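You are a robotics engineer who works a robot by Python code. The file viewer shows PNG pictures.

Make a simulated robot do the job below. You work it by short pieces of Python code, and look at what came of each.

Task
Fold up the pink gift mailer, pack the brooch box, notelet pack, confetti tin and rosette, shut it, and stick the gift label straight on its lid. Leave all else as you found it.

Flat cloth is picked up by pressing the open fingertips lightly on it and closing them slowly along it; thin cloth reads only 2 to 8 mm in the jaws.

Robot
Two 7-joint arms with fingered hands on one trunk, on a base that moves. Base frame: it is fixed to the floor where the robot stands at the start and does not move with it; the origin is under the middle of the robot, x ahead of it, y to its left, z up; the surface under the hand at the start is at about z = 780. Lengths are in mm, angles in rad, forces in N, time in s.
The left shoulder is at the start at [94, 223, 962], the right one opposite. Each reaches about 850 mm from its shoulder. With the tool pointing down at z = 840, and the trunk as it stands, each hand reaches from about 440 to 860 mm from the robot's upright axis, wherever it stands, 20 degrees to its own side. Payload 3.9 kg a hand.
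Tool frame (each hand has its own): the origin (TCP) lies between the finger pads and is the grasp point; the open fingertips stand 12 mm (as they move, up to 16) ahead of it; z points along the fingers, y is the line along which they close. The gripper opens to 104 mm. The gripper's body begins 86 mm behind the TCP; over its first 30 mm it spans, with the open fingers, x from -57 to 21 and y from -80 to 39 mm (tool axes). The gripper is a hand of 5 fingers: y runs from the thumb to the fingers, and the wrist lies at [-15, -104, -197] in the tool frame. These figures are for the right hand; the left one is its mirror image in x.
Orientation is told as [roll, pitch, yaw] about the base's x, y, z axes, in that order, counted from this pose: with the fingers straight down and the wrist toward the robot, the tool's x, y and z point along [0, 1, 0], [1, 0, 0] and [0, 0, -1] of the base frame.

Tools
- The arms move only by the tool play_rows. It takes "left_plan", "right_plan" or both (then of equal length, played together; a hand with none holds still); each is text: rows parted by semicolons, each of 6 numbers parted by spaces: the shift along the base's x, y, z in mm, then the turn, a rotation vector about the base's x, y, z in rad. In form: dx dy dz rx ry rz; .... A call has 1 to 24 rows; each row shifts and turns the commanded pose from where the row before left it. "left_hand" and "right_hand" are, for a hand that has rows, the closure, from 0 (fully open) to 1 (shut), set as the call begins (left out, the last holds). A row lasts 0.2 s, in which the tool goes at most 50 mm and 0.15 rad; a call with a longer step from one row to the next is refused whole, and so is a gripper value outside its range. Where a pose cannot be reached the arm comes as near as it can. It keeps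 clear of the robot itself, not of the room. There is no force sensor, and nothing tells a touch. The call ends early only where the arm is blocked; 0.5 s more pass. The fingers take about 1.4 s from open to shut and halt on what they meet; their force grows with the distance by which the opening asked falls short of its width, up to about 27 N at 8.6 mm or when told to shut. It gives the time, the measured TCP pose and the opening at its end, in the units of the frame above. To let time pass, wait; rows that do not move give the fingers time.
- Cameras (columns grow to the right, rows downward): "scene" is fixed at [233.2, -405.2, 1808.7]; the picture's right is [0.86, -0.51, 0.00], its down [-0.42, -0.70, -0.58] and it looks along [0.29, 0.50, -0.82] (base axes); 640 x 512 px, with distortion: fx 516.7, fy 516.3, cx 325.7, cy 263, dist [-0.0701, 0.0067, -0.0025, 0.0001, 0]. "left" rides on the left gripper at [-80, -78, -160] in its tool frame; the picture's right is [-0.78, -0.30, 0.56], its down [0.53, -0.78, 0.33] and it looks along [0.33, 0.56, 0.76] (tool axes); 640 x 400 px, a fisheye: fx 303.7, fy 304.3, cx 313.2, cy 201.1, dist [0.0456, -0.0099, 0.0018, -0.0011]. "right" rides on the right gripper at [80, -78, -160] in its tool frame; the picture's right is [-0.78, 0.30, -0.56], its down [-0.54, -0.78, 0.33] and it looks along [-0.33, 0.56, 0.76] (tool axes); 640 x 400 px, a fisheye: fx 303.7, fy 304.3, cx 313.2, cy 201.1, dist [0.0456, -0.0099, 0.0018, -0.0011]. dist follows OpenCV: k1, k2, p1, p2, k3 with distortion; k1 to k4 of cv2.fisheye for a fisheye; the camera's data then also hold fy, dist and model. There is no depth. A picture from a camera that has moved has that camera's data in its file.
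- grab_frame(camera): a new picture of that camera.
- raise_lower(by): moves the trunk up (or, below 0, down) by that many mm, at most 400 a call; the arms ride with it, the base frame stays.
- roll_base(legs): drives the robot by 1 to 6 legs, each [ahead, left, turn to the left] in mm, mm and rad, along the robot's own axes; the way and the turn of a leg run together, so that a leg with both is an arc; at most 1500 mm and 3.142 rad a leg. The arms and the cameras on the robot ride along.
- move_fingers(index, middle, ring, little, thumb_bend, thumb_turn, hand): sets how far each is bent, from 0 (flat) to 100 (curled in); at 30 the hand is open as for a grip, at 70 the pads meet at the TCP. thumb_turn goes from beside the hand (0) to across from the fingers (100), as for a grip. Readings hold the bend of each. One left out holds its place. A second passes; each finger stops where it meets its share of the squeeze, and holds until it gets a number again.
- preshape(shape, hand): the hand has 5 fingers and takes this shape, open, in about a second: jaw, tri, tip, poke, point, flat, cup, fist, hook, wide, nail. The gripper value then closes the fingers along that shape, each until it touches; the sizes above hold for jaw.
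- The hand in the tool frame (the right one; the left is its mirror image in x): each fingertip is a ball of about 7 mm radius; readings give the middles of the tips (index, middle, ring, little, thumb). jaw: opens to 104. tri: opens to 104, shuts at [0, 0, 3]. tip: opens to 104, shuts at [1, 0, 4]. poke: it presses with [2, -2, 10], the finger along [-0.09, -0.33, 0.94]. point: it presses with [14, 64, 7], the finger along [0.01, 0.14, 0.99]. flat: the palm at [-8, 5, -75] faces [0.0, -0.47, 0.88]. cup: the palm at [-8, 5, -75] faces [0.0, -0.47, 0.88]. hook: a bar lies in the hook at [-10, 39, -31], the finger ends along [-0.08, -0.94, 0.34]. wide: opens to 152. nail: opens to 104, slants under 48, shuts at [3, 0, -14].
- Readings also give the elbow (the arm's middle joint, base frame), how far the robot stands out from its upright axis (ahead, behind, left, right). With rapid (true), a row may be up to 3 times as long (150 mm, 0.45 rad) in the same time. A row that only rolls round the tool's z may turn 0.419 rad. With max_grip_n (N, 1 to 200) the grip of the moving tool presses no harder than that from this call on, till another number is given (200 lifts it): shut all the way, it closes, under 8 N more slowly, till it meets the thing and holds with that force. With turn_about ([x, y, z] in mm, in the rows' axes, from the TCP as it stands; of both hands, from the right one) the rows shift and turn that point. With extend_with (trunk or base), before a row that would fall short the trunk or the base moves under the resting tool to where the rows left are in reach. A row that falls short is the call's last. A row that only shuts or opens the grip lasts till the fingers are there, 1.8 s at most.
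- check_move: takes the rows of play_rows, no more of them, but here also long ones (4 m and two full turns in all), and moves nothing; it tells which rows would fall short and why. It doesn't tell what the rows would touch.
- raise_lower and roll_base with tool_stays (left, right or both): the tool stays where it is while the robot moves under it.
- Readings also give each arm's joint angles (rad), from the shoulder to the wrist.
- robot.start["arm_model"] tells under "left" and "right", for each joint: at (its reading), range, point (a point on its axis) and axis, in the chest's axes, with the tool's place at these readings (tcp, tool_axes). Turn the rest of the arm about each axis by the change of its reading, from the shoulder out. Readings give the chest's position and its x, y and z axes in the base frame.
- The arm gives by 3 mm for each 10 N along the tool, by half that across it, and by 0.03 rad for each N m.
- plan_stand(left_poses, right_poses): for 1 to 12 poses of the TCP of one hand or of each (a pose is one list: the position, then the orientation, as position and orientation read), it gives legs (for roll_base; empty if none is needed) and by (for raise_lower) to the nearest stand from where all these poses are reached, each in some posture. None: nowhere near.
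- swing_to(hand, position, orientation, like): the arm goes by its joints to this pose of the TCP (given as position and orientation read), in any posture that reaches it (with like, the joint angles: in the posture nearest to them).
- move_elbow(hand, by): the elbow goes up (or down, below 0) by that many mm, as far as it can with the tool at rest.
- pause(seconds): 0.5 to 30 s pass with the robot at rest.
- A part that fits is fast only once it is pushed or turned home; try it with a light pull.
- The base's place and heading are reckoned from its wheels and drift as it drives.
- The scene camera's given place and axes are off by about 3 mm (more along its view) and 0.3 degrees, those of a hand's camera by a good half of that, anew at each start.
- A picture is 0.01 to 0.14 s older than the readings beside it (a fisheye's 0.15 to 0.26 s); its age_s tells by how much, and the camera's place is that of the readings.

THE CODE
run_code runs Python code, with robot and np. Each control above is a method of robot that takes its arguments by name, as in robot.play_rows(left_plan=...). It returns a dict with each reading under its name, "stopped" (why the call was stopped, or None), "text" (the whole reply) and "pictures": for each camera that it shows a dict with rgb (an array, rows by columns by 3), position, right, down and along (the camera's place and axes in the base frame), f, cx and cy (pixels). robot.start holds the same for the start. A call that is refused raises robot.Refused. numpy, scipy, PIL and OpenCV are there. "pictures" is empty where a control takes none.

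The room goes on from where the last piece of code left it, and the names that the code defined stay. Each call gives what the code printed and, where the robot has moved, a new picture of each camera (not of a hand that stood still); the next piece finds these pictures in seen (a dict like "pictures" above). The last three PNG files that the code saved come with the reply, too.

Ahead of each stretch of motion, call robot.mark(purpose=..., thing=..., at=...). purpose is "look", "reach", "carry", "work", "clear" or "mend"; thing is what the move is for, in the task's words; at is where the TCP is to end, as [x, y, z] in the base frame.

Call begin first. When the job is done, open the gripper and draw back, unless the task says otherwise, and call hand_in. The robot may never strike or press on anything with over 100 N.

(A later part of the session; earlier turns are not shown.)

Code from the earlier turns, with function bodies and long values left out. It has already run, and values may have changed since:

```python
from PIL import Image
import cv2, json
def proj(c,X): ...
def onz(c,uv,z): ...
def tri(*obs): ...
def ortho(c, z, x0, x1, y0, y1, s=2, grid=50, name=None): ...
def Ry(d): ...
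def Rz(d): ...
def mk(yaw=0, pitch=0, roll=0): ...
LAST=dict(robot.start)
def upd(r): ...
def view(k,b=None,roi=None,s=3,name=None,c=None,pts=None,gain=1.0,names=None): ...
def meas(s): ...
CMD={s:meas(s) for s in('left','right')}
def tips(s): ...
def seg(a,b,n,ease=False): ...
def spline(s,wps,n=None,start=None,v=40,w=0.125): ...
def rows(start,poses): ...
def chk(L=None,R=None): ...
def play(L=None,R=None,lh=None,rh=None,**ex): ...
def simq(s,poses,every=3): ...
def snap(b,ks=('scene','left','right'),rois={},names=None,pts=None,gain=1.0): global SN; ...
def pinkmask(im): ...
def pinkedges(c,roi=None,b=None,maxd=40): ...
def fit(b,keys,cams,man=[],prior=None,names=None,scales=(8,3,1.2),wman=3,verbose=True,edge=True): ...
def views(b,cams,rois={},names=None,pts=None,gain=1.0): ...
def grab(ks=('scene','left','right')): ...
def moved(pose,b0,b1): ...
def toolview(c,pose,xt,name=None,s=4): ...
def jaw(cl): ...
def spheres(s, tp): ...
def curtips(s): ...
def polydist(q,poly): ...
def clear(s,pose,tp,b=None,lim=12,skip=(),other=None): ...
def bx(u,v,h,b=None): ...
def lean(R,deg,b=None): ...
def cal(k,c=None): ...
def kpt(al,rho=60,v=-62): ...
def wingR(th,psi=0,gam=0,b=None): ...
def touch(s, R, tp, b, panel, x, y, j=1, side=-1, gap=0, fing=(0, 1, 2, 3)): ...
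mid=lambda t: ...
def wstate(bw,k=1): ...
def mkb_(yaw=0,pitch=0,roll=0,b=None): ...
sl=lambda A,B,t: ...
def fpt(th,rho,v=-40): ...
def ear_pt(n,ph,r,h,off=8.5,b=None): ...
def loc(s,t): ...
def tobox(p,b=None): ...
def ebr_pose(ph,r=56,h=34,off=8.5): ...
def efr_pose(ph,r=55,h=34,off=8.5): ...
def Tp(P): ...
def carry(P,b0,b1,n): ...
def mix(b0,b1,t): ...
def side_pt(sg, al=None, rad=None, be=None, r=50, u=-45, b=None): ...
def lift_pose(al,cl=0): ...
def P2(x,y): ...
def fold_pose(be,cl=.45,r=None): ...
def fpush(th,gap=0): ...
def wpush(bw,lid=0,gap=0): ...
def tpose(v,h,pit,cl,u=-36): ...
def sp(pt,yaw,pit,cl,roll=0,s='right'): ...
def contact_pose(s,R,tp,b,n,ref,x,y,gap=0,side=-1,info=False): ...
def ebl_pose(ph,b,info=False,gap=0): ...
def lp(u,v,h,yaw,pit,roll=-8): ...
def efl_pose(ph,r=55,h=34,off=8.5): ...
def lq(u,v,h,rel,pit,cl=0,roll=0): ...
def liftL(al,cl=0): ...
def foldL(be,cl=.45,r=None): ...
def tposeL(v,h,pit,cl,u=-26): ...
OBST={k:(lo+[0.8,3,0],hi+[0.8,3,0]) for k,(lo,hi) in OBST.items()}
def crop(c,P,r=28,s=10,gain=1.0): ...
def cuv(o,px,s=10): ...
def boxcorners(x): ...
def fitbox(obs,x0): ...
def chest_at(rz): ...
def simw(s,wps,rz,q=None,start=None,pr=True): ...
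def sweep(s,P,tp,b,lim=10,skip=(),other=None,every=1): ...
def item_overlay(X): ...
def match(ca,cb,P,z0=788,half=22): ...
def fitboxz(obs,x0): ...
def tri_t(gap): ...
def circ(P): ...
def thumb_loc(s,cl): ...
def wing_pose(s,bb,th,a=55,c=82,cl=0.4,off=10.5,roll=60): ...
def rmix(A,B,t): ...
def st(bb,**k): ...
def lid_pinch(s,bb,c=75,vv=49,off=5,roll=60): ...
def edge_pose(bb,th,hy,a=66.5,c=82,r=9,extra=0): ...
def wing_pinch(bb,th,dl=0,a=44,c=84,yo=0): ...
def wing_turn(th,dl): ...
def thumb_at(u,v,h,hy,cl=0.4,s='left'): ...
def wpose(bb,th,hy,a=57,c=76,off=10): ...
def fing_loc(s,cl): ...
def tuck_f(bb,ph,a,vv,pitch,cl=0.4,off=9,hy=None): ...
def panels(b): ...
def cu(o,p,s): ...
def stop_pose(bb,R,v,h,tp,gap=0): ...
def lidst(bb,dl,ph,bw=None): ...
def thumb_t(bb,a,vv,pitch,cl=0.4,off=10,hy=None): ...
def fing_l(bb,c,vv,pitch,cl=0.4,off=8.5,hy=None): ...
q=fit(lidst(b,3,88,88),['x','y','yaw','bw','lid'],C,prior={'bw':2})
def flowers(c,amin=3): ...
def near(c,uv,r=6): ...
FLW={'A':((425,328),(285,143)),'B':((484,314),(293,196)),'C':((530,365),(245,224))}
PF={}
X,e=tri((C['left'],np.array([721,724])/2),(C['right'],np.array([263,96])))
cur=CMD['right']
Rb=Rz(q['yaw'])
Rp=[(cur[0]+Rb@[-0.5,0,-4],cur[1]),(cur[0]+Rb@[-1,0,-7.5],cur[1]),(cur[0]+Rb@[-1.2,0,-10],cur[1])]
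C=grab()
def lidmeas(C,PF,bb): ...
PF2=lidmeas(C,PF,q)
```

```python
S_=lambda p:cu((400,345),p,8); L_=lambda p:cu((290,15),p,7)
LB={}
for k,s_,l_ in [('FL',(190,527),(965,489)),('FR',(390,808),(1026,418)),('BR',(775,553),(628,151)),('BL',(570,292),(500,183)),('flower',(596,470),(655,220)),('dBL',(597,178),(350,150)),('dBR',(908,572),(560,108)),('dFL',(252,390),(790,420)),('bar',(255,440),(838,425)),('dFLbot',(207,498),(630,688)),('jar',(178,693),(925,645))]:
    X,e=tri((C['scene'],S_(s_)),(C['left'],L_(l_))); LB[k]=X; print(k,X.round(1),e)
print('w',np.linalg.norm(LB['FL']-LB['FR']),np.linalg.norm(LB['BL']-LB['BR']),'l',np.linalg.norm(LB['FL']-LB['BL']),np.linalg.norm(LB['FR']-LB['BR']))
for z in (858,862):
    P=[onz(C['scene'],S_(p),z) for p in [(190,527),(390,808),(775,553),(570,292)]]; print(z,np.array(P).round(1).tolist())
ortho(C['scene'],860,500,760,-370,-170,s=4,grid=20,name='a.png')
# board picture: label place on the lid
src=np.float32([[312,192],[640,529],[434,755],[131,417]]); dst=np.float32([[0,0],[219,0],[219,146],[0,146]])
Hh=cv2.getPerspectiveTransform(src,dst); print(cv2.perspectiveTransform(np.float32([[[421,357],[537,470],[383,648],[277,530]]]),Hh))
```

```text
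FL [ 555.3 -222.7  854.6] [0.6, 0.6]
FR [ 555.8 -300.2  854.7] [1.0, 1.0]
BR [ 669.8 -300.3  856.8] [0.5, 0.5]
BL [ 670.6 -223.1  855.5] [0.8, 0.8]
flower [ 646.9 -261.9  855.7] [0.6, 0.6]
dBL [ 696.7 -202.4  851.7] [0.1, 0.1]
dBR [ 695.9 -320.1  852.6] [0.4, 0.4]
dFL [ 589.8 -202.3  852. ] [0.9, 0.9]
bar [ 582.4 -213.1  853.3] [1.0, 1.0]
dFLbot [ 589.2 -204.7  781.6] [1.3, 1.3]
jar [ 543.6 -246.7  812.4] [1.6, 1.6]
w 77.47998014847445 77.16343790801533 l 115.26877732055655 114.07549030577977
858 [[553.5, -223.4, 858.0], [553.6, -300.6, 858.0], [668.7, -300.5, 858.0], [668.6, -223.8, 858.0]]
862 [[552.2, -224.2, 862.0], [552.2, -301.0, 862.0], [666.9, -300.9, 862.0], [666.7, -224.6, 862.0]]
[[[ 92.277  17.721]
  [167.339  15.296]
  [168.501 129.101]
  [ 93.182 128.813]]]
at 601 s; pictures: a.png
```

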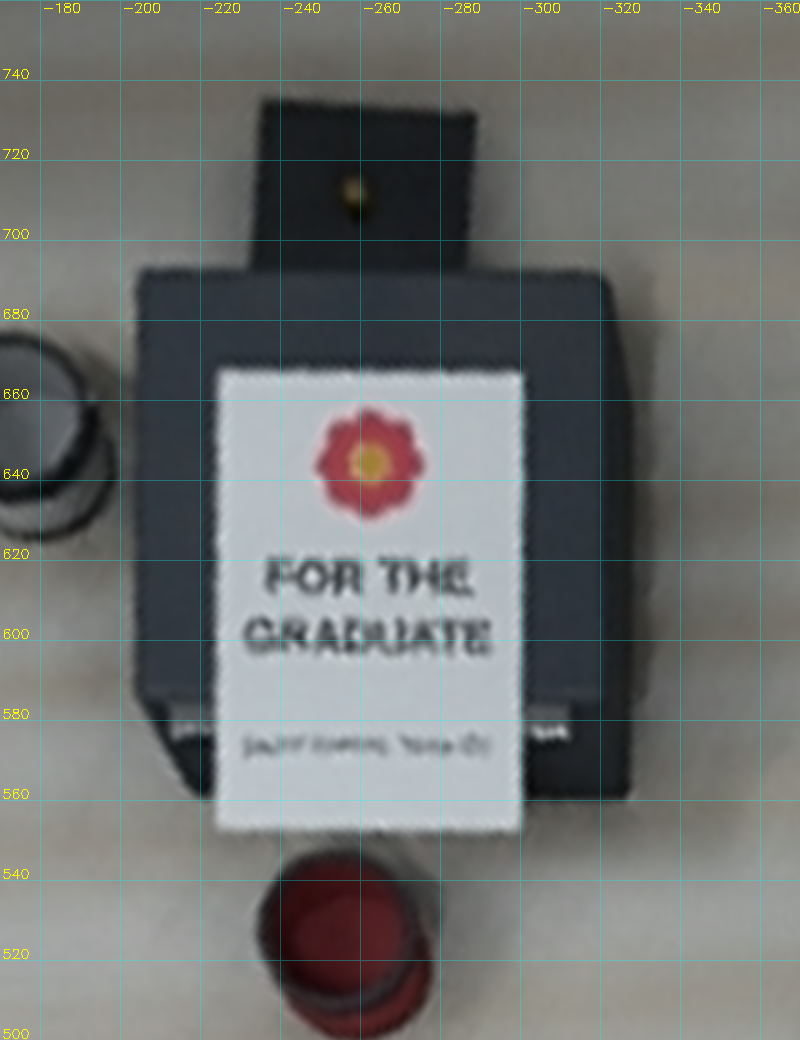

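```python
b=lidst(q,-2,90,90); b['tuck']=90
OBST['disp']=(np.array([579,-322,780.]),np.array([698,-201,854.])); OBST['redjar']=(np.array([521,-269,780.]),np.array([566,-224,814.]))
OBST['whitejar']=(np.array([653,-182,780.]),np.array([699,-133,816.]))
Rb=Rz(b['yaw'])
for yw,pt,rl in [(-60,5,-10),(-50,10,-10),(-70,15,-5),(-45,0,-20)]:
    R=mk(b['yaw']+yw,pt,rl)
    print(yw,pt,rl); simw('left',[(bx(100,70,110,b),rmix(CMD['left'][1],R,0.3)),(bx(55,50,150,b),R),(bx(48,-21,90,b),R),(bx(-45,-21,90,b),R)],170)
print('right')
PK=(np.array([566,-261.5,855.]),mk(0,70,0)); PL=(bx(-47,-21,114,b),mk(b['yaw'],70,0))
wp=[(CMD['right'][0]+[0,0,40],CMD['right'][1]),(np.array([450,-150,950.]),mk(5,35,0)),(np.array([500,-261.5,885.]),mk(0,68,0)),PK,(np.array([530,-261,930.]),mk(0,70,0)),(np.array([420,-60,940.]),mk(10,70,0)),PL]
simw('right',wp,170)
print(clear('right',PK,jaw(0.75),b,lim=30)); print(clear('right',PL,jaw(0.9),b,lim=30))
print(robot.check_move(right_plan=rows(CMD['right'],wp))['text'])
print(LAST['stands out'],LAST['chest position'])
```

```text
-60 5 -10
[530. 136. 892.] [ 1.1   0.61 -1.04  1.23  1.93 -1.11 -0.16] err 0.1 elb [ 270.  442. 1022.] sw 538
[491. 107. 932.] [ 1.27  0.72 -1.23  1.81  1.33 -0.98  0.27] err 0.0 elb [ 268.  471. 1071.] sw 422
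[501.  36. 872.] [ 1.21  0.52 -1.31  1.67  1.15 -0.9   0.36] err 0.0 elb [ 294.  415. 1039.] sw 453
[410.  14. 872.] [ 1.14  0.56 -1.34  2.    0.9  -1.    0.68] err 0.0 elb [ 281.  426. 1024.] sw 376
-50 10 -10
[530. 136. 892.] [ 1.08  0.64 -1.04  1.3   1.9  -1.03 -0.09] err 0.0 elb [ 261.  451. 1021.] sw 526
[491. 107. 932.] [ 1.24  0.77 -1.25  1.94  1.05 -0.91  0.62] err 0.1 elb [ 255.  484. 1067.] sw 390
[501.  36. 872.] [ 1.16  0.56 -1.32  1.8   0.83 -0.88  0.72] err 0.0 elb [ 283.  425. 1028.] sw 424
[410.  14. 872.] [ 1.06  0.57 -1.34  2.1   0.6  -1.06  0.97] err 0.0 elb [ 269.  428. 1005.] sw 350
-70 15 -5
[530. 136. 892.] [ 1.07  0.61 -1.    1.24  1.95 -1.1  -0.25] err 0.0 elb [ 266.  442. 1016.] sw 537
[491. 107. 932.] [ 1.15  0.78 -1.13  1.85  1.37 -0.84 -0.01] err 0.0 elb [ 247.  485. 1048.] sw 413
[501.  36. 872.] [ 1.09  0.57 -1.22  1.71  1.16 -0.76  0.08] err 0.0 elb [ 273.  430. 1013.] sw 443
[410.  14. 872.] [ 0.98  0.61 -1.23  2.04  0.84 -0.86  0.42] err 0.0 elb [252. 441. 992.] sw 365
-45 0 -20
[530. 136. 892.] [ 1.09  0.62 -1.04  1.24  1.93 -1.08 -0.07] err 0.1 elb [ 267.  445. 1022.] sw 536
[491. 107. 932.] [ 1.3   0.73 -1.26  1.79  1.33 -0.98  0.57] err 0.1 elb [ 268.  474. 1077.] sw 425
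[501.  36. 872.] [ 1.23  0.53 -1.34  1.66  1.15 -0.9   0.67] err 0.0 elb [ 295.  418. 1045.] sw 455
[410.  14. 872.] [ 1.17  0.57 -1.37  1.99  0.9  -1.    0.99] err 0.0 elb [ 282.  430. 1031.] sw 377
right
[399.  64. 909.] [ 1.39  0.34 -1.47  2.05  0.83 -1.63  1.43] err 0.0 elb [ 333. -270. 1082.] sw 361
[ 450. -150.  950.] [ 1.25  1.15 -1.62  2.46 -0.11 -1.23  1.59] err 0.1 elb [ 167. -469. 1096.] sw 249
[ 500. -262.  885.] [ 0.87  1.15 -1.7   1.91 -1.22 -1.29  2.35] err 0.1 elb [ 135. -469. 1047.] sw 397
[ 566. -262.  855.] [ 0.9   0.97 -1.68  1.6  -1.24 -1.23  2.47] err 0.0 elb [ 175. -437. 1017.] sw 468
[ 530. -261.  930.] [ 0.96  1.16 -1.65  1.93 -1.16 -1.21  2.31] err 0.0 elb [ 142. -471. 1060.] sw 392
[420. -60. 940.] [ 0.84  0.83 -1.74  2.25 -1.23 -1.45  1.81] err 0.0 elb [ 190. -407.  983.] sw 309
[408.  14. 896.] [ 0.77  0.6  -1.77  2.07 -1.29 -1.48  1.79] err 0.0 elb [ 208. -346.  937.] sw 357
redjar:t 8,tT 12; disp:tT 10,mT 12,iT 12,rT 15
fw:t 9,tT 27; lid:t 12,tT 16; tuck:t 14,tT 25
every row is in reach
right fingertips at the last pose, as now bent (base frame): [[423.0, 23.0, 931.0], [427.0, 7.0, 930.0], [428.0, -10.0, 933.0], [421.0, -28.0, 939.0], [399.0, 12.0, 858.0]]
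[623.0, 383.0, 414.0, 372.0] [-13.8, 44.5, 1155.6]
at 601 s; pictures: scene
```

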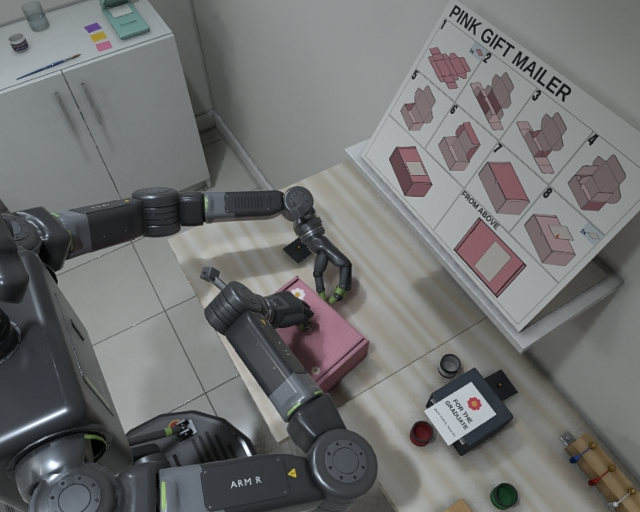

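```python
RL=mk(b['yaw']-58,8,-12)
cur=CMD['left']
LS=(bx(60,62,150,b),RL)
Lp=spline('left',[(cur[0]+Rb@[14,4,10],cur[1]),(bx(112,66,100,b),rmix(cur[1],RL,0.35)),(bx(92,70,142,b),rmix(cur[1],RL,0.75)),(bx(80,72,152,b),RL)],v=28)
sweep('left',Lp,jaw(0.95),b,lim=25,other=([meas('right')],curtips('right')))
```

```text
left 0 [550. 113. 844.] bw:tT 23,t 25
left 1 [547. 128. 865.] bw:tT 24
at 601 s; pictures: none, as the robot has not moved
```

```python
robot.mark(purpose='clear',thing='rear wall of the mailer',at=Lp[-1][0].tolist())
r=play(L=Lp)
robot.mark(purpose='work',thing='lid of the mailer',at=CMD['right'][0].tolist())
upd(robot.pause(seconds=5))
C0=grab(); PF3=lidmeas(C0,PF2,b)
cur=CMD['right']
Rp=[(cur[0]+[0,0,5],cur[1]),(cur[0]+[0,0,12],cur[1]),(cur[0]+[2,-4,24],cur[1]),(cur[0]+[6,-14,40],rmix(cur[1],mk(5,20,0),0.15))]
robot.mark(purpose='clear',thing='lid of the mailer',at=Rp[-1][0].tolist())
r=play(R=Rp)
C=grab(); PF4=lidmeas(C,PF3 if len(PF3)==3 else PF2,b)
views(None,C,{'scene':(230,250,400,420)},gain=1.2)
```

```text
left at [508.3 131.4 933.8] err [-2.2 -2.3 -0.7] [0.1 0.5 0.4] gap 5.5 q [1.237, 0.784, -1.19, 1.778, 1.377, -0.922, 0.222]
right at [399.7  62.5 872.9] err [ 0.6 -1.4  4. ] [ 0.3 -1.2 -0.6] gap 62.2 q [1.328, 0.353, -1.538, 2.046, 0.71, -1.578, 1.466]
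A [38.5 68.9 78.4] [0.5, 0.5]
B not found
C [-39.3  70.8  74.5] [0.6, 0.6]
slope -2.9
left at [508.6 131.6 933.8] err [-1.9 -2.1 -0.7] [0.1 0.5 0.4] gap 5.5 q [1.241, 0.785, -1.189, 1.782, 1.381, -0.923, 0.225]
right at [405.6  49.9 909.9] err [ 0.5 -0.   1. ] [ 0.1 -0.4 -0.4] gap 62.0 q [1.398, 0.394, -1.499, 2.119, 0.749, -1.621, 1.478]
A [37.8 69.8 79.2] [1.4, 1.4]
B [-0.9 49.  77.4] [1.3, 1.3]
C [-39.7  71.7  75.6] [1.4, 1.4]
slope -2.7
at 610 s; pictures: scene, right, left, a.png, b.png, c.png
```

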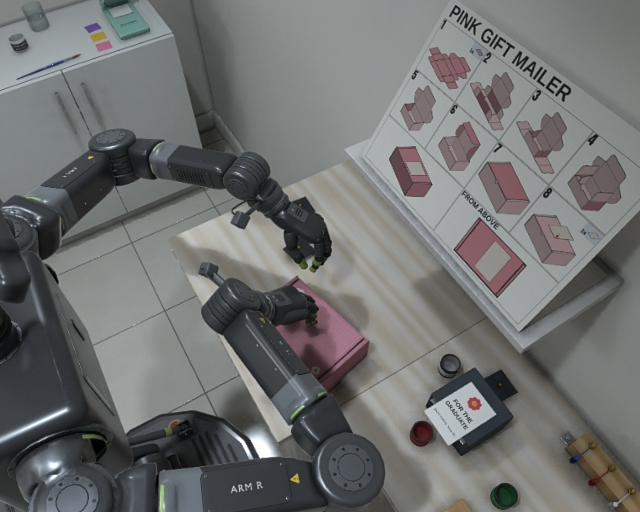

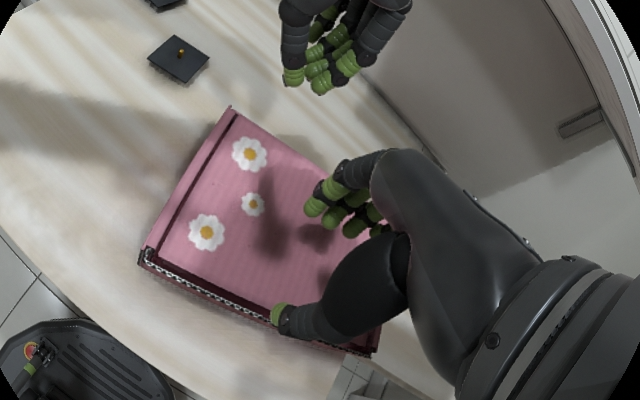

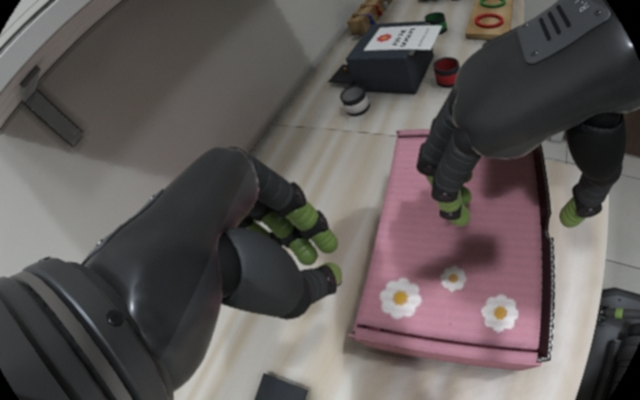

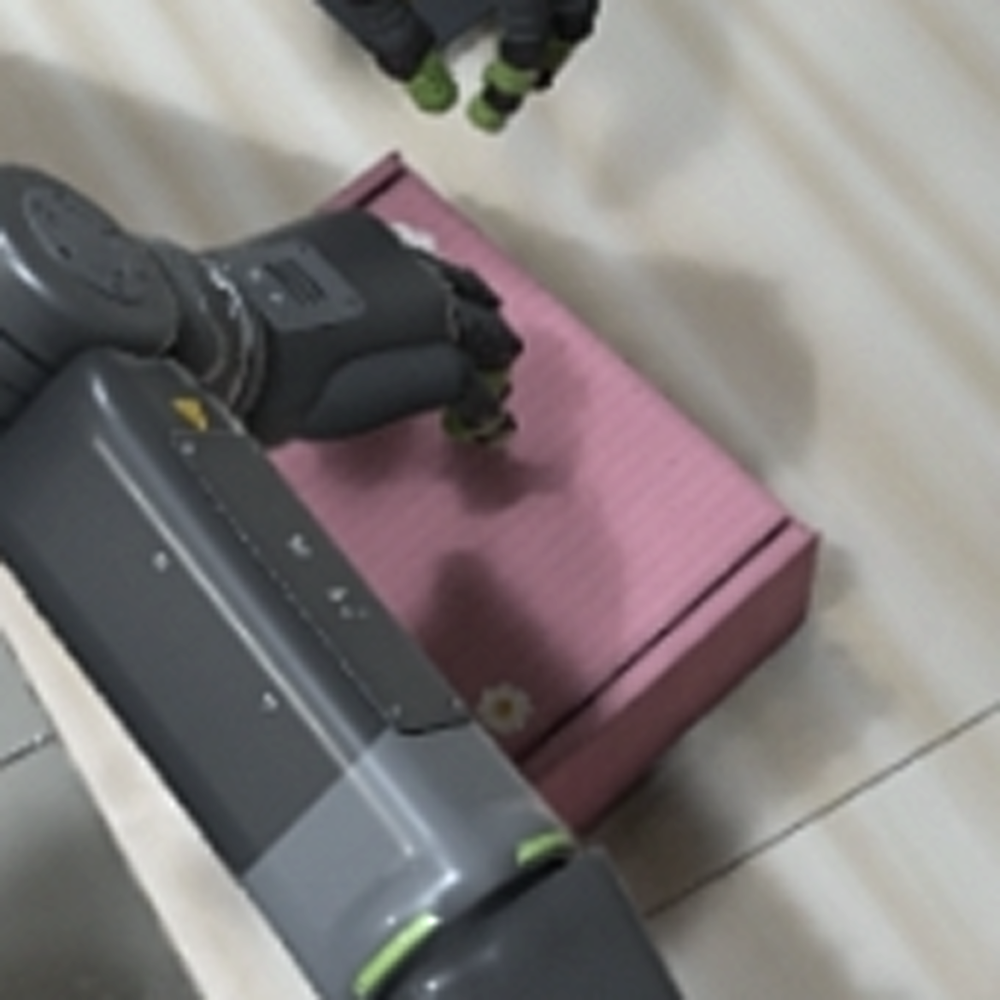

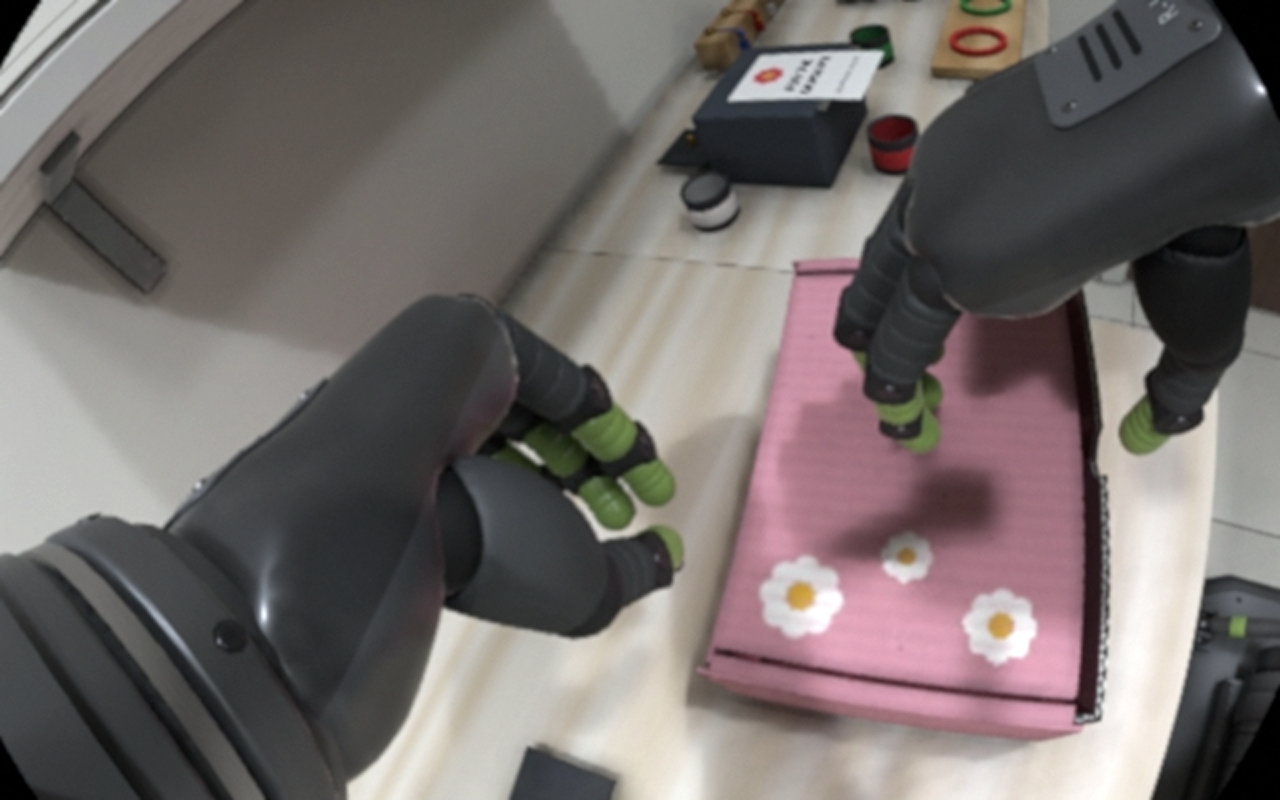

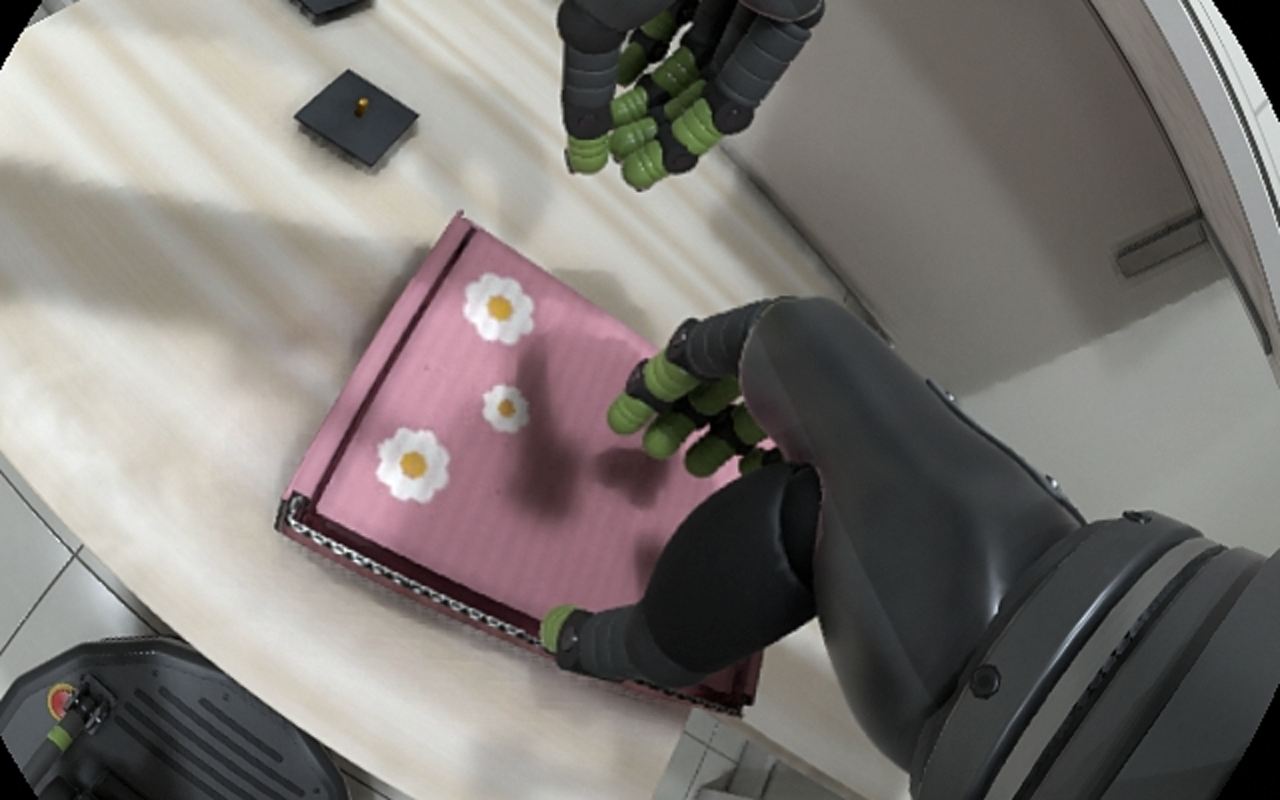

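```python
print(tri_t(30), tri_t(0))
RP=mk(0,70,0)
PK=(np.array([566.5,-261.5,855.])-RP@[-1.5,0,3],RP)
PRE=(PK[0]+[-40,0,2],RP)
wp=[(np.array([470,-70,945.]),mk(9,18,0)),(np.array([505,-200,925.]),mk(3,48,0)),(np.array([512,-255,880.]),mk(0,66,0)),PRE]
Rp=spline('right',wp,v=42,w=0.135); print(len(Rp))
sweep('right',Rp,tri_t(32),b,lim=22,other=([meas('left')],curtips('left')))
print(clear('right',PK,tri_t(32),b,lim=22))
simq('right',Rp,2); chk(R=Rp+[PK])
```

```text
[[  8.5  22.    3.9]
 [ -9.   22.    4.1]
 [-24.7  -6.5 -57. ]
 [-35.6  -8.  -64. ]
 [  0.  -22.    3.2]] [[  8.5   7.    3.9]
 [ -9.    7.    4.1]
 [-24.7  -6.5 -57. ]
 [-35.6  -8.  -64. ]
 [  0.   -7.    3.2]]
11
right 10 [ 524. -260.  858.] redjar:tT 13,t 15
redjar:t 8,tT 11; disp:tT 12,mT 16,iT 16,i 21
1 [ 1.42  0.64 -1.49  2.22  0.62 -1.49  1.4 ] 0.0 0.0 elb [ 295. -357. 1098.] wr [ 315.  -55. 1114.]
3 [ 1.37  0.88 -1.51  2.29  0.37 -1.31  1.4 ] 0.0 0.0 elb [ 243. -418. 1096.] wr [ 311. -122. 1092.]
5 [ 1.21  1.09 -1.55  2.3  -0.09 -1.13  1.55] 0.0 0.0 elb [ 182. -458. 1084.] wr [ 297. -181. 1039.]
7 [ 1.01  1.19 -1.55  2.2  -0.62 -1.04  1.88] 0.1 0.0 elb [ 141. -475. 1072.] wr [ 289. -230.  973.]
9 [ 0.83  1.16 -1.58  1.96 -1.13 -1.17  2.25] 0.0 0.0 elb [ 131. -470. 1045.] wr [ 287. -267.  883.]
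10 [ 0.77  1.05 -1.59  1.74 -1.3  -1.27  2.41] 0.0 0.0 elb [ 145. -452. 1016.] wr [ 303. -275.  827.]
every row is in reach
right fingertips at the last pose, as now bent (base frame): [[580.0, -254.0, 890.0], [581.0, -271.0, 891.0], [577.0, -288.0, 892.0], [566.0, -303.0, 898.0], [554.0, -260.0, 818.0]]
at 610 s; pictures: scene
```

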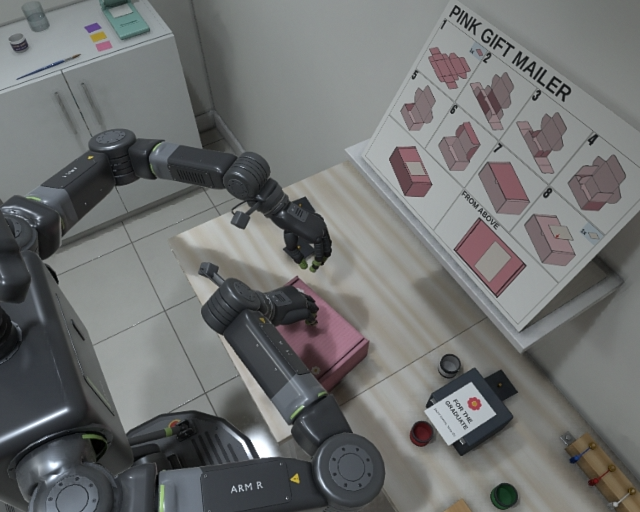

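```python
PK=(np.array([566.5,-261.5,855.])-RP@[0,0,3.5],RP); PRE=(PK[0]+[-36,0,2],RP); wp[-1]=PRE
Rp=spline('right',wp,v=42,w=0.135)
robot.mark(purpose='reach',thing='gift label',at=PRE[0].tolist())
upd(robot.preshape(shape='tri',hand='right'))
r=play(R=Rp,rh=0.73)
print(tips('right').round(1), LAST['right_fingertips'])
C=grab()
views(None,C,{'scene':(360,330,530,500),'left':(290,0,560,170)},pts=[LB[k] for k in ('FL','FR','BR','BL')]+list(tips('right')[[0,1,4]]),gain=1.2)
```

```text
left at [507.8 129.9 933.4] err [-2.7 -3.8 -1.1] [0.2 0.5 0.4] gap 5.5 q [1.241, 0.784, -1.19, 1.778, 1.382, -0.923, 0.222]
right at [ 526.9 -261.2  856.9] err [-0.3  0.3 -1.3] [ 0.3 -0.4  0. ] gap 27.1 q [0.796, 1.044, -1.614, 1.726, -1.29, -1.281, 2.423]
[[ 537.4 -252.8  875.4]
 [ 537.3 -269.8  874.9]
 [ 472.8 -286.3  868.6]
 [ 465.7 -297.   869.9]
 [ 523.  -261.   835. ]] [[8.5, 20.9, 3.7], [-8.5, 20.5, 3.7], [-25.0, -7.0, -54.9], [-35.7, -8.2, -62.1], [0.1, -21.9, 3.7]]
at 615 s; pictures: scene, right, a.png, b.png, c.png
```

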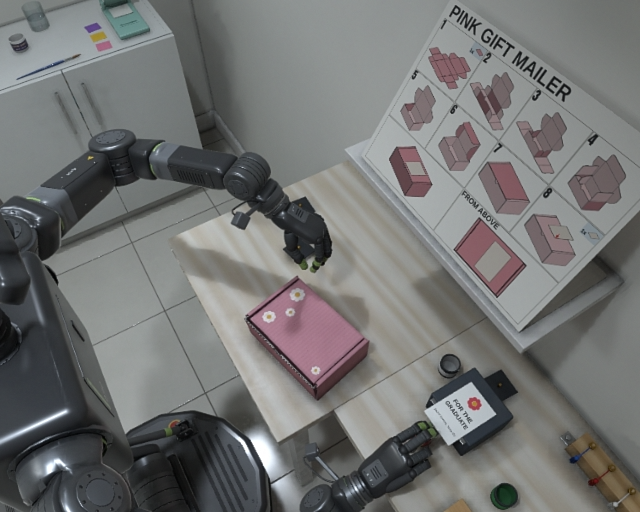

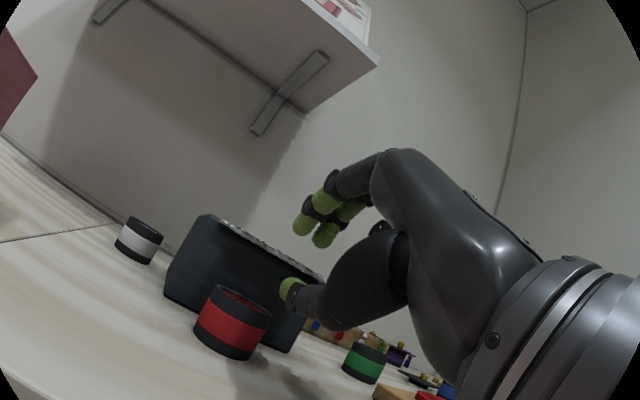

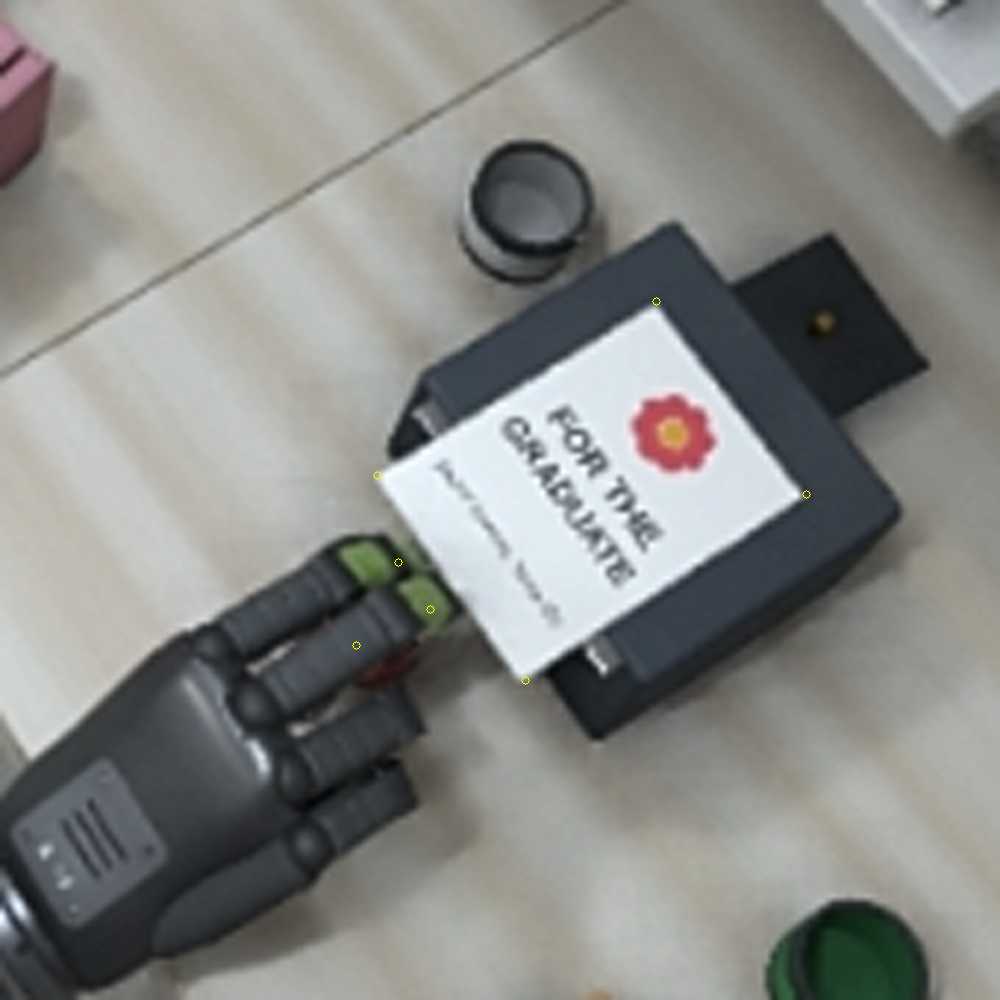

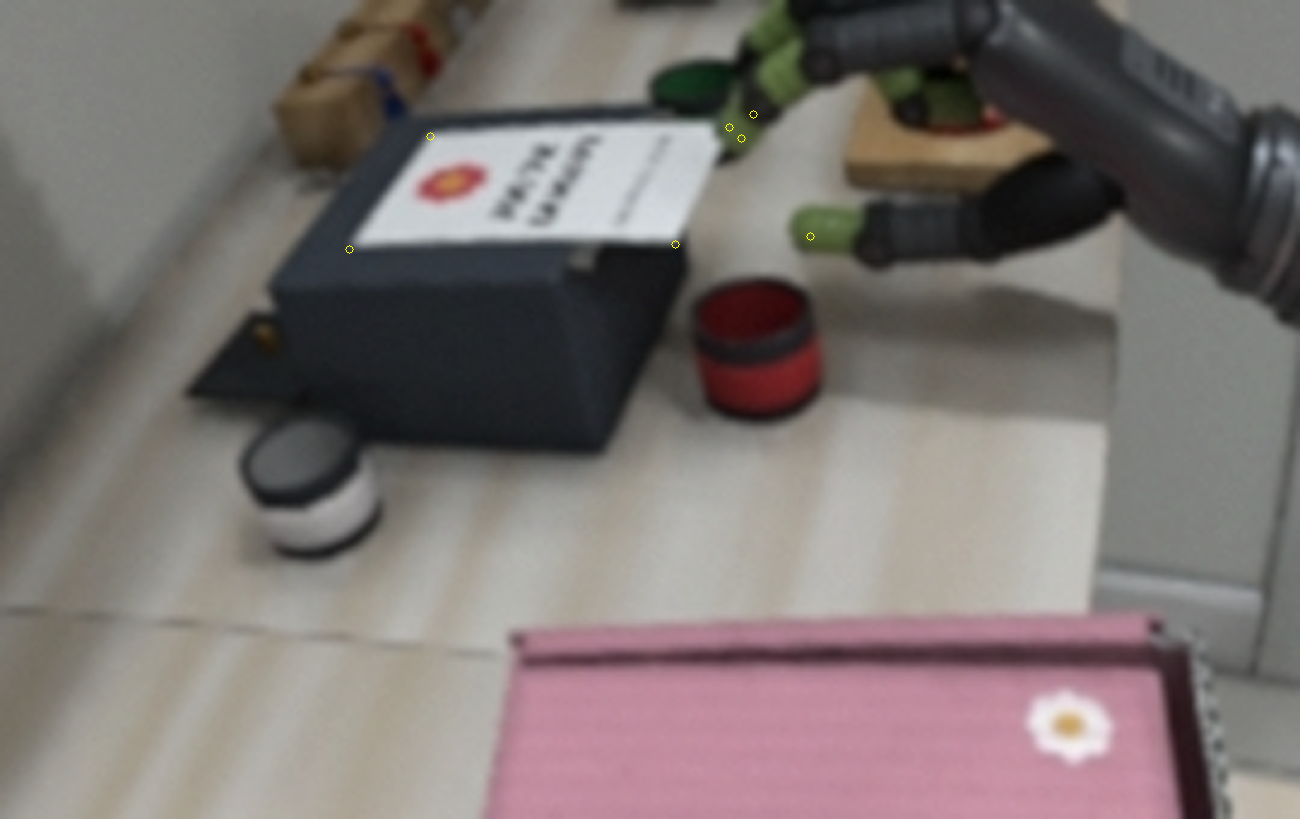

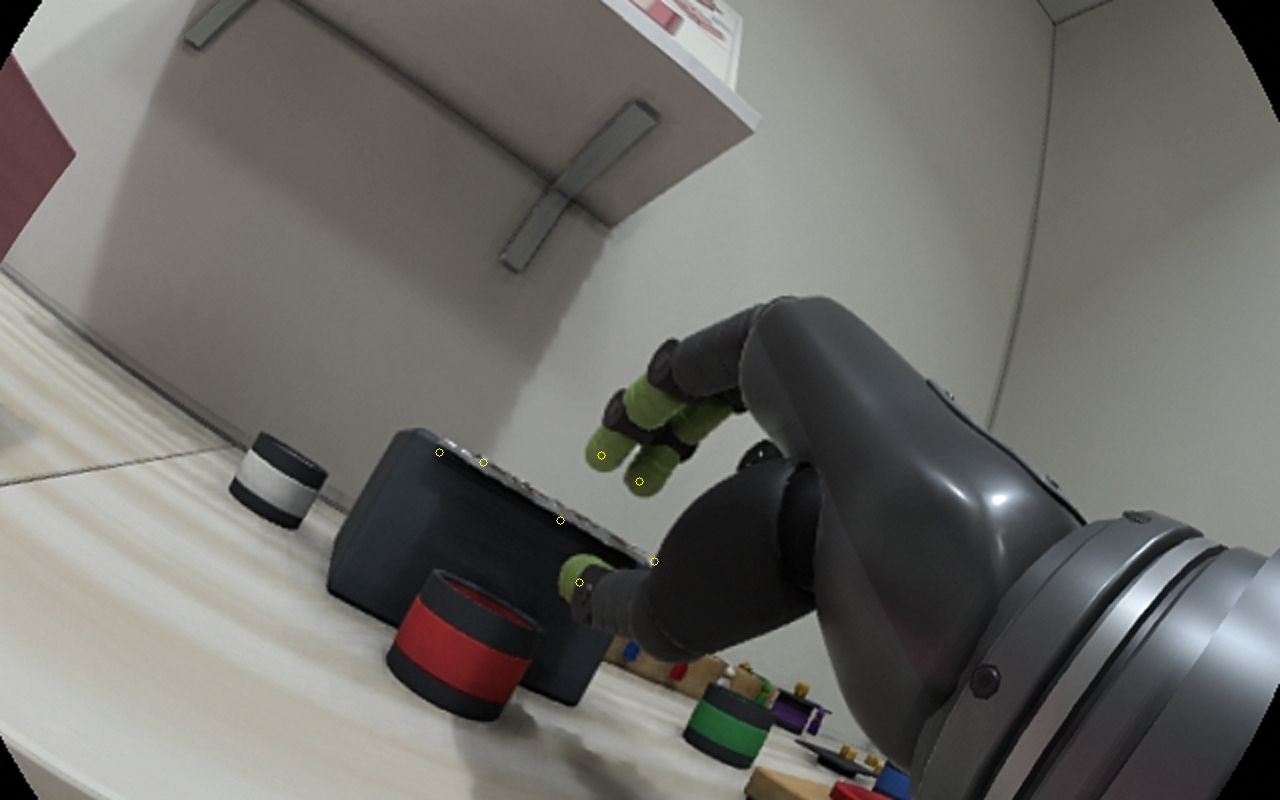

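```python
view('right',None,(195,200,345,300),9,'a.png',c=C['right'],pts=[LB[k] for k in ('FL','FR')]+[LB['FL']+[0,0,4],LB['FR']+[0,0,4]],gain=1.6)
def orthoB(c,bb,h,u0=-100,u1=100,v0=-130,v1=130,s=4,slope=0,grid=20,gain=1.0):
    us=np.arange(u1,u0,-1/s); vs=np.arange(v1,v0,-1/s); U,V=np.meshgrid(us,vs,indexing='ij')
    P=np.stack([U,V,h+slope*U],-1)@Rz(bb['yaw']).T+[bb['x'],bb['y'],bb['z']]
    uv=proj(c,P).astype(np.float32); o=np.clip(cv2.remap(c['rgb'],uv[...,0],uv[...,1],cv2.INTER_CUBIC)*gain,0,255).astype(np.uint8)
    if grid:
        ov=o.copy()
        for u in np.arange(np.ceil(u0/grid)*grid,u1+1,grid): r=int((u1-u)*s); cv2.line(ov,(0,r),(o.shape[1],r),(0,255,255),1)
        for v in np.arange(np.ceil(v0/grid)*grid,v1+1,grid): r=int((v1-v)*s); cv2.line(ov,(r,0),(r,o.shape[0]),(0,255,255),1)
        o=cv2.addWeighted(ov,0.3,o,0.7,0)
        for u in np.arange(np.ceil(u0/grid)*grid,u1+1,grid): cv2.putText(o,str(int(u)),(2,int((u1-u)*s)-2),0,0.45,(255,255,0),1)
        for v in np.arange(np.ceil(v0/grid)*grid,v1+1,grid): cv2.putText(o,str(int(v)),(int((v1-v)*s)+2,12),0,0.45,(255,255,0),1)
    return o
Image.fromarray(orthoB(C['scene'],b,77,slope=0.045,gain=1.3)).save('b.png')
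Image.fromarray(orthoB(C['left'],b,77,slope=0.045,gain=1.3)).save('c.png')
print(b['x'],b['y'],b['yaw'])
```

```text
449.225019732964 45.185512730793995 13.32084692582986
at 615 s; pictures: a.png, b.png, c.png
```

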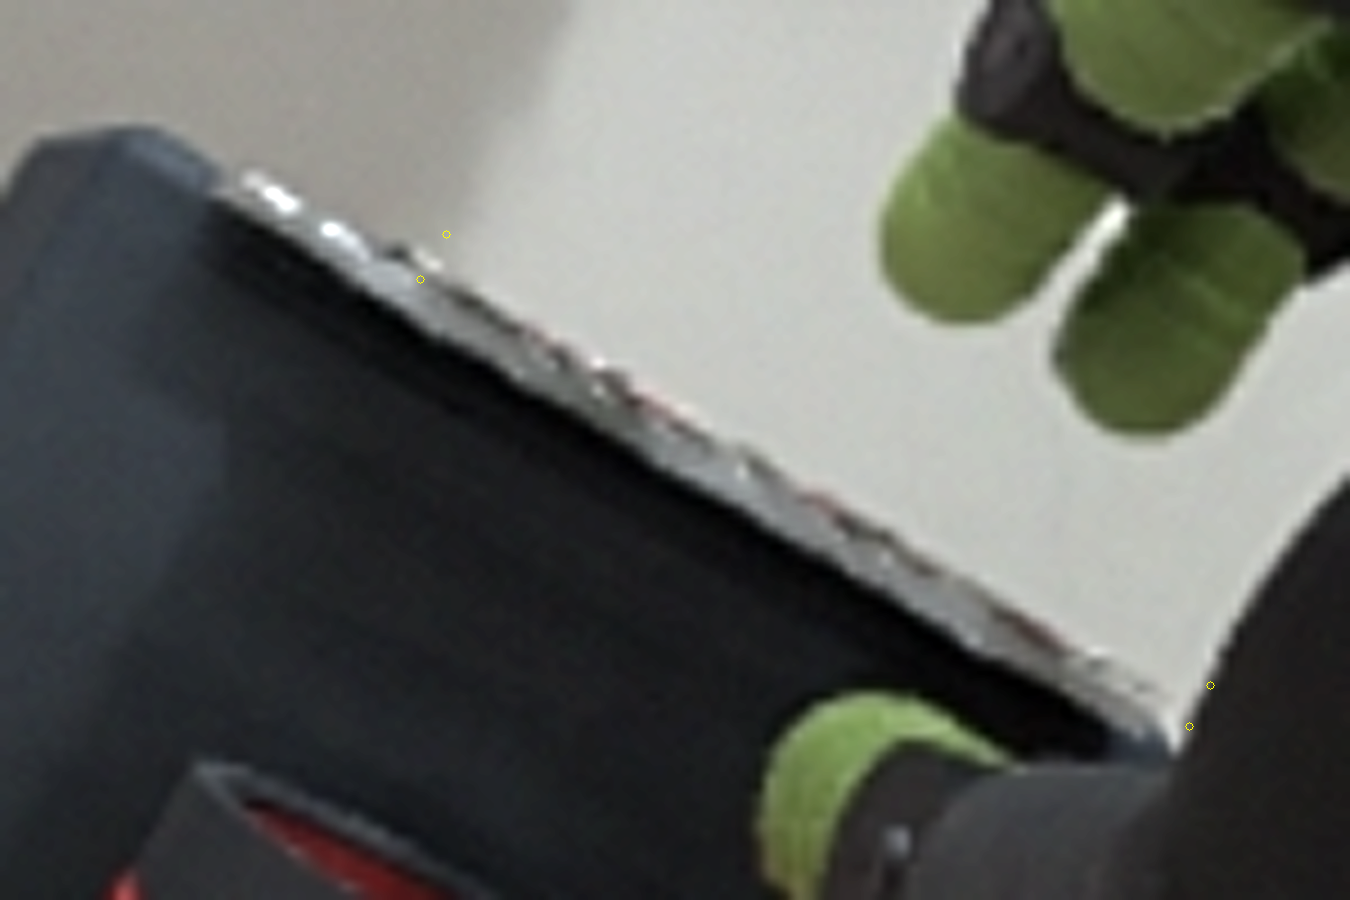

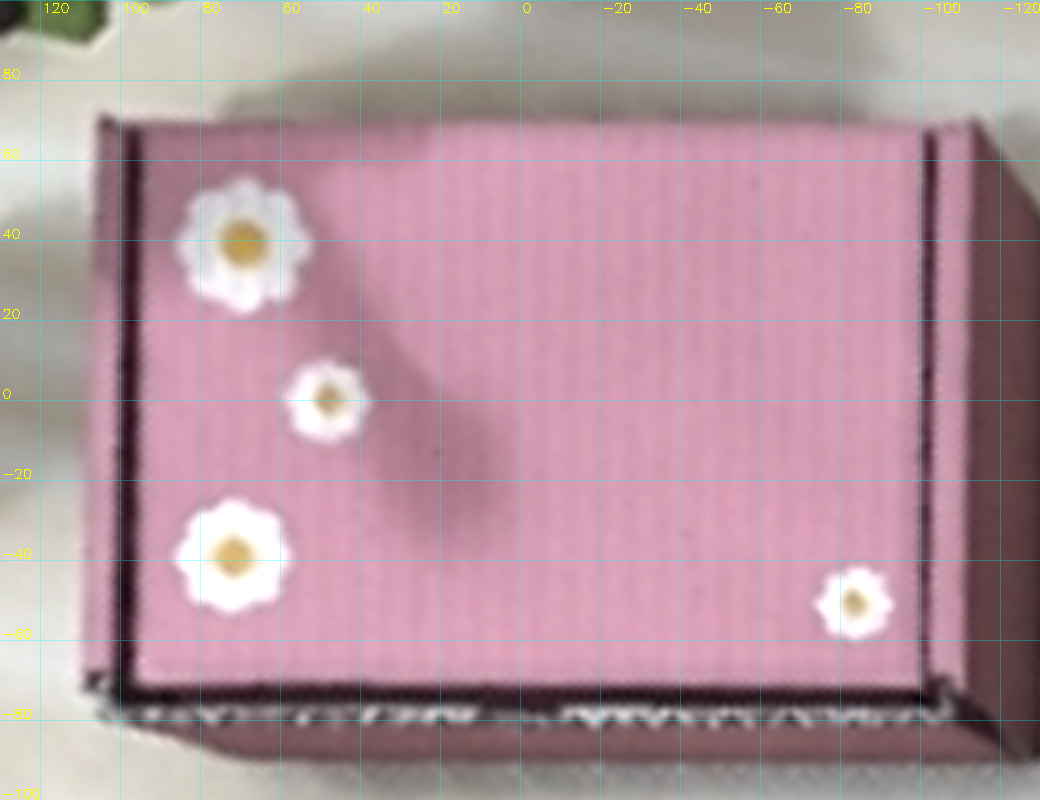

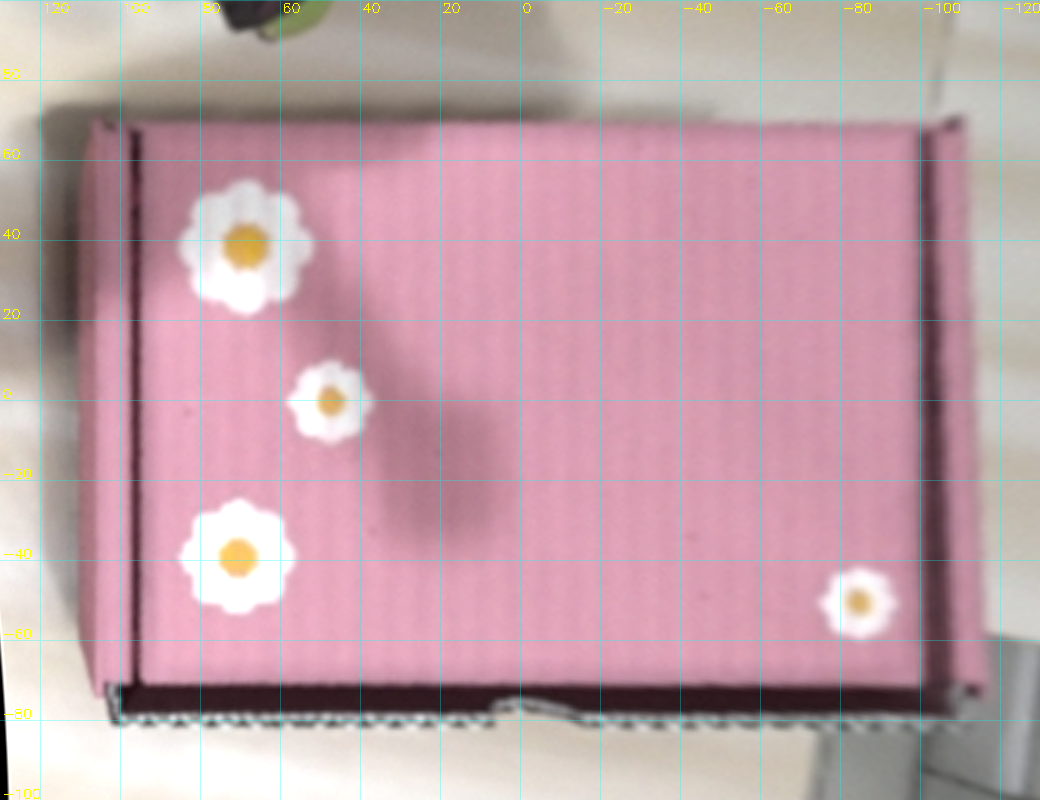

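```python
PK=(np.array([567,-261.7,856.8])-RP@[0,0,3.7],RP)
robot.mark(purpose='reach',thing='gift label',at=PK[0].tolist())
r=play(R=seg(CMD['right'],PK,3,ease=True))
r=play(R=[PK,PK,PK,PK],rh=1.0,max_grip_n=12)
print(tips('right').round(1)[[0,1,4]], LAST['right_fingertips'])
C=grab()
views(None,C,{'scene':(380,340,520,480),'left':(330,0,500,110),'right':(200,150,420,330)},gain=1.2)
```

```text
left at [507.7 129.8 933.5] err [-2.8 -3.9 -1. ] [0.2 0.5 0.4] gap 5.5 q [1.241, 0.784, -1.189, 1.78, 1.381, -0.923, 0.223]
right at [ 565.4 -262.1  858.2] err [ 1.9 -0.4  0.1] [ 0.3 -0.4 -0.1] gap 27.1 q [0.833, 0.981, -1.581, 1.616, -1.272, -1.208, 2.454]
left at [507.8 130.1 933.3] err [-2.7 -3.6 -1.2] [0.1 0.6 0.4] gap 5.5 q [1.241, 0.784, -1.19, 1.778, 1.382, -0.923, 0.222]
right at [ 565.6 -261.8  858.6] err [ 2.1 -0.1  0.5] [ 0.3 -0.5 -0.2] gap 0.3 q [0.833, 0.979, -1.581, 1.614, -1.274, -1.21, 2.456]
[[ 570.9 -252.5  860.4]
 [ 569.4 -270.3  862.6]
 [ 566.2 -261.3  851.3]] [[9.3, 3.4, 4.4], [-8.5, 5.1, 2.3], [-23.8, -7.6, -64.3], [-36.1, -6.7, -69.1], [0.5, -6.7, 3.0]]
at 618 s; pictures: scene, right, a.png, b.png, c.png
```

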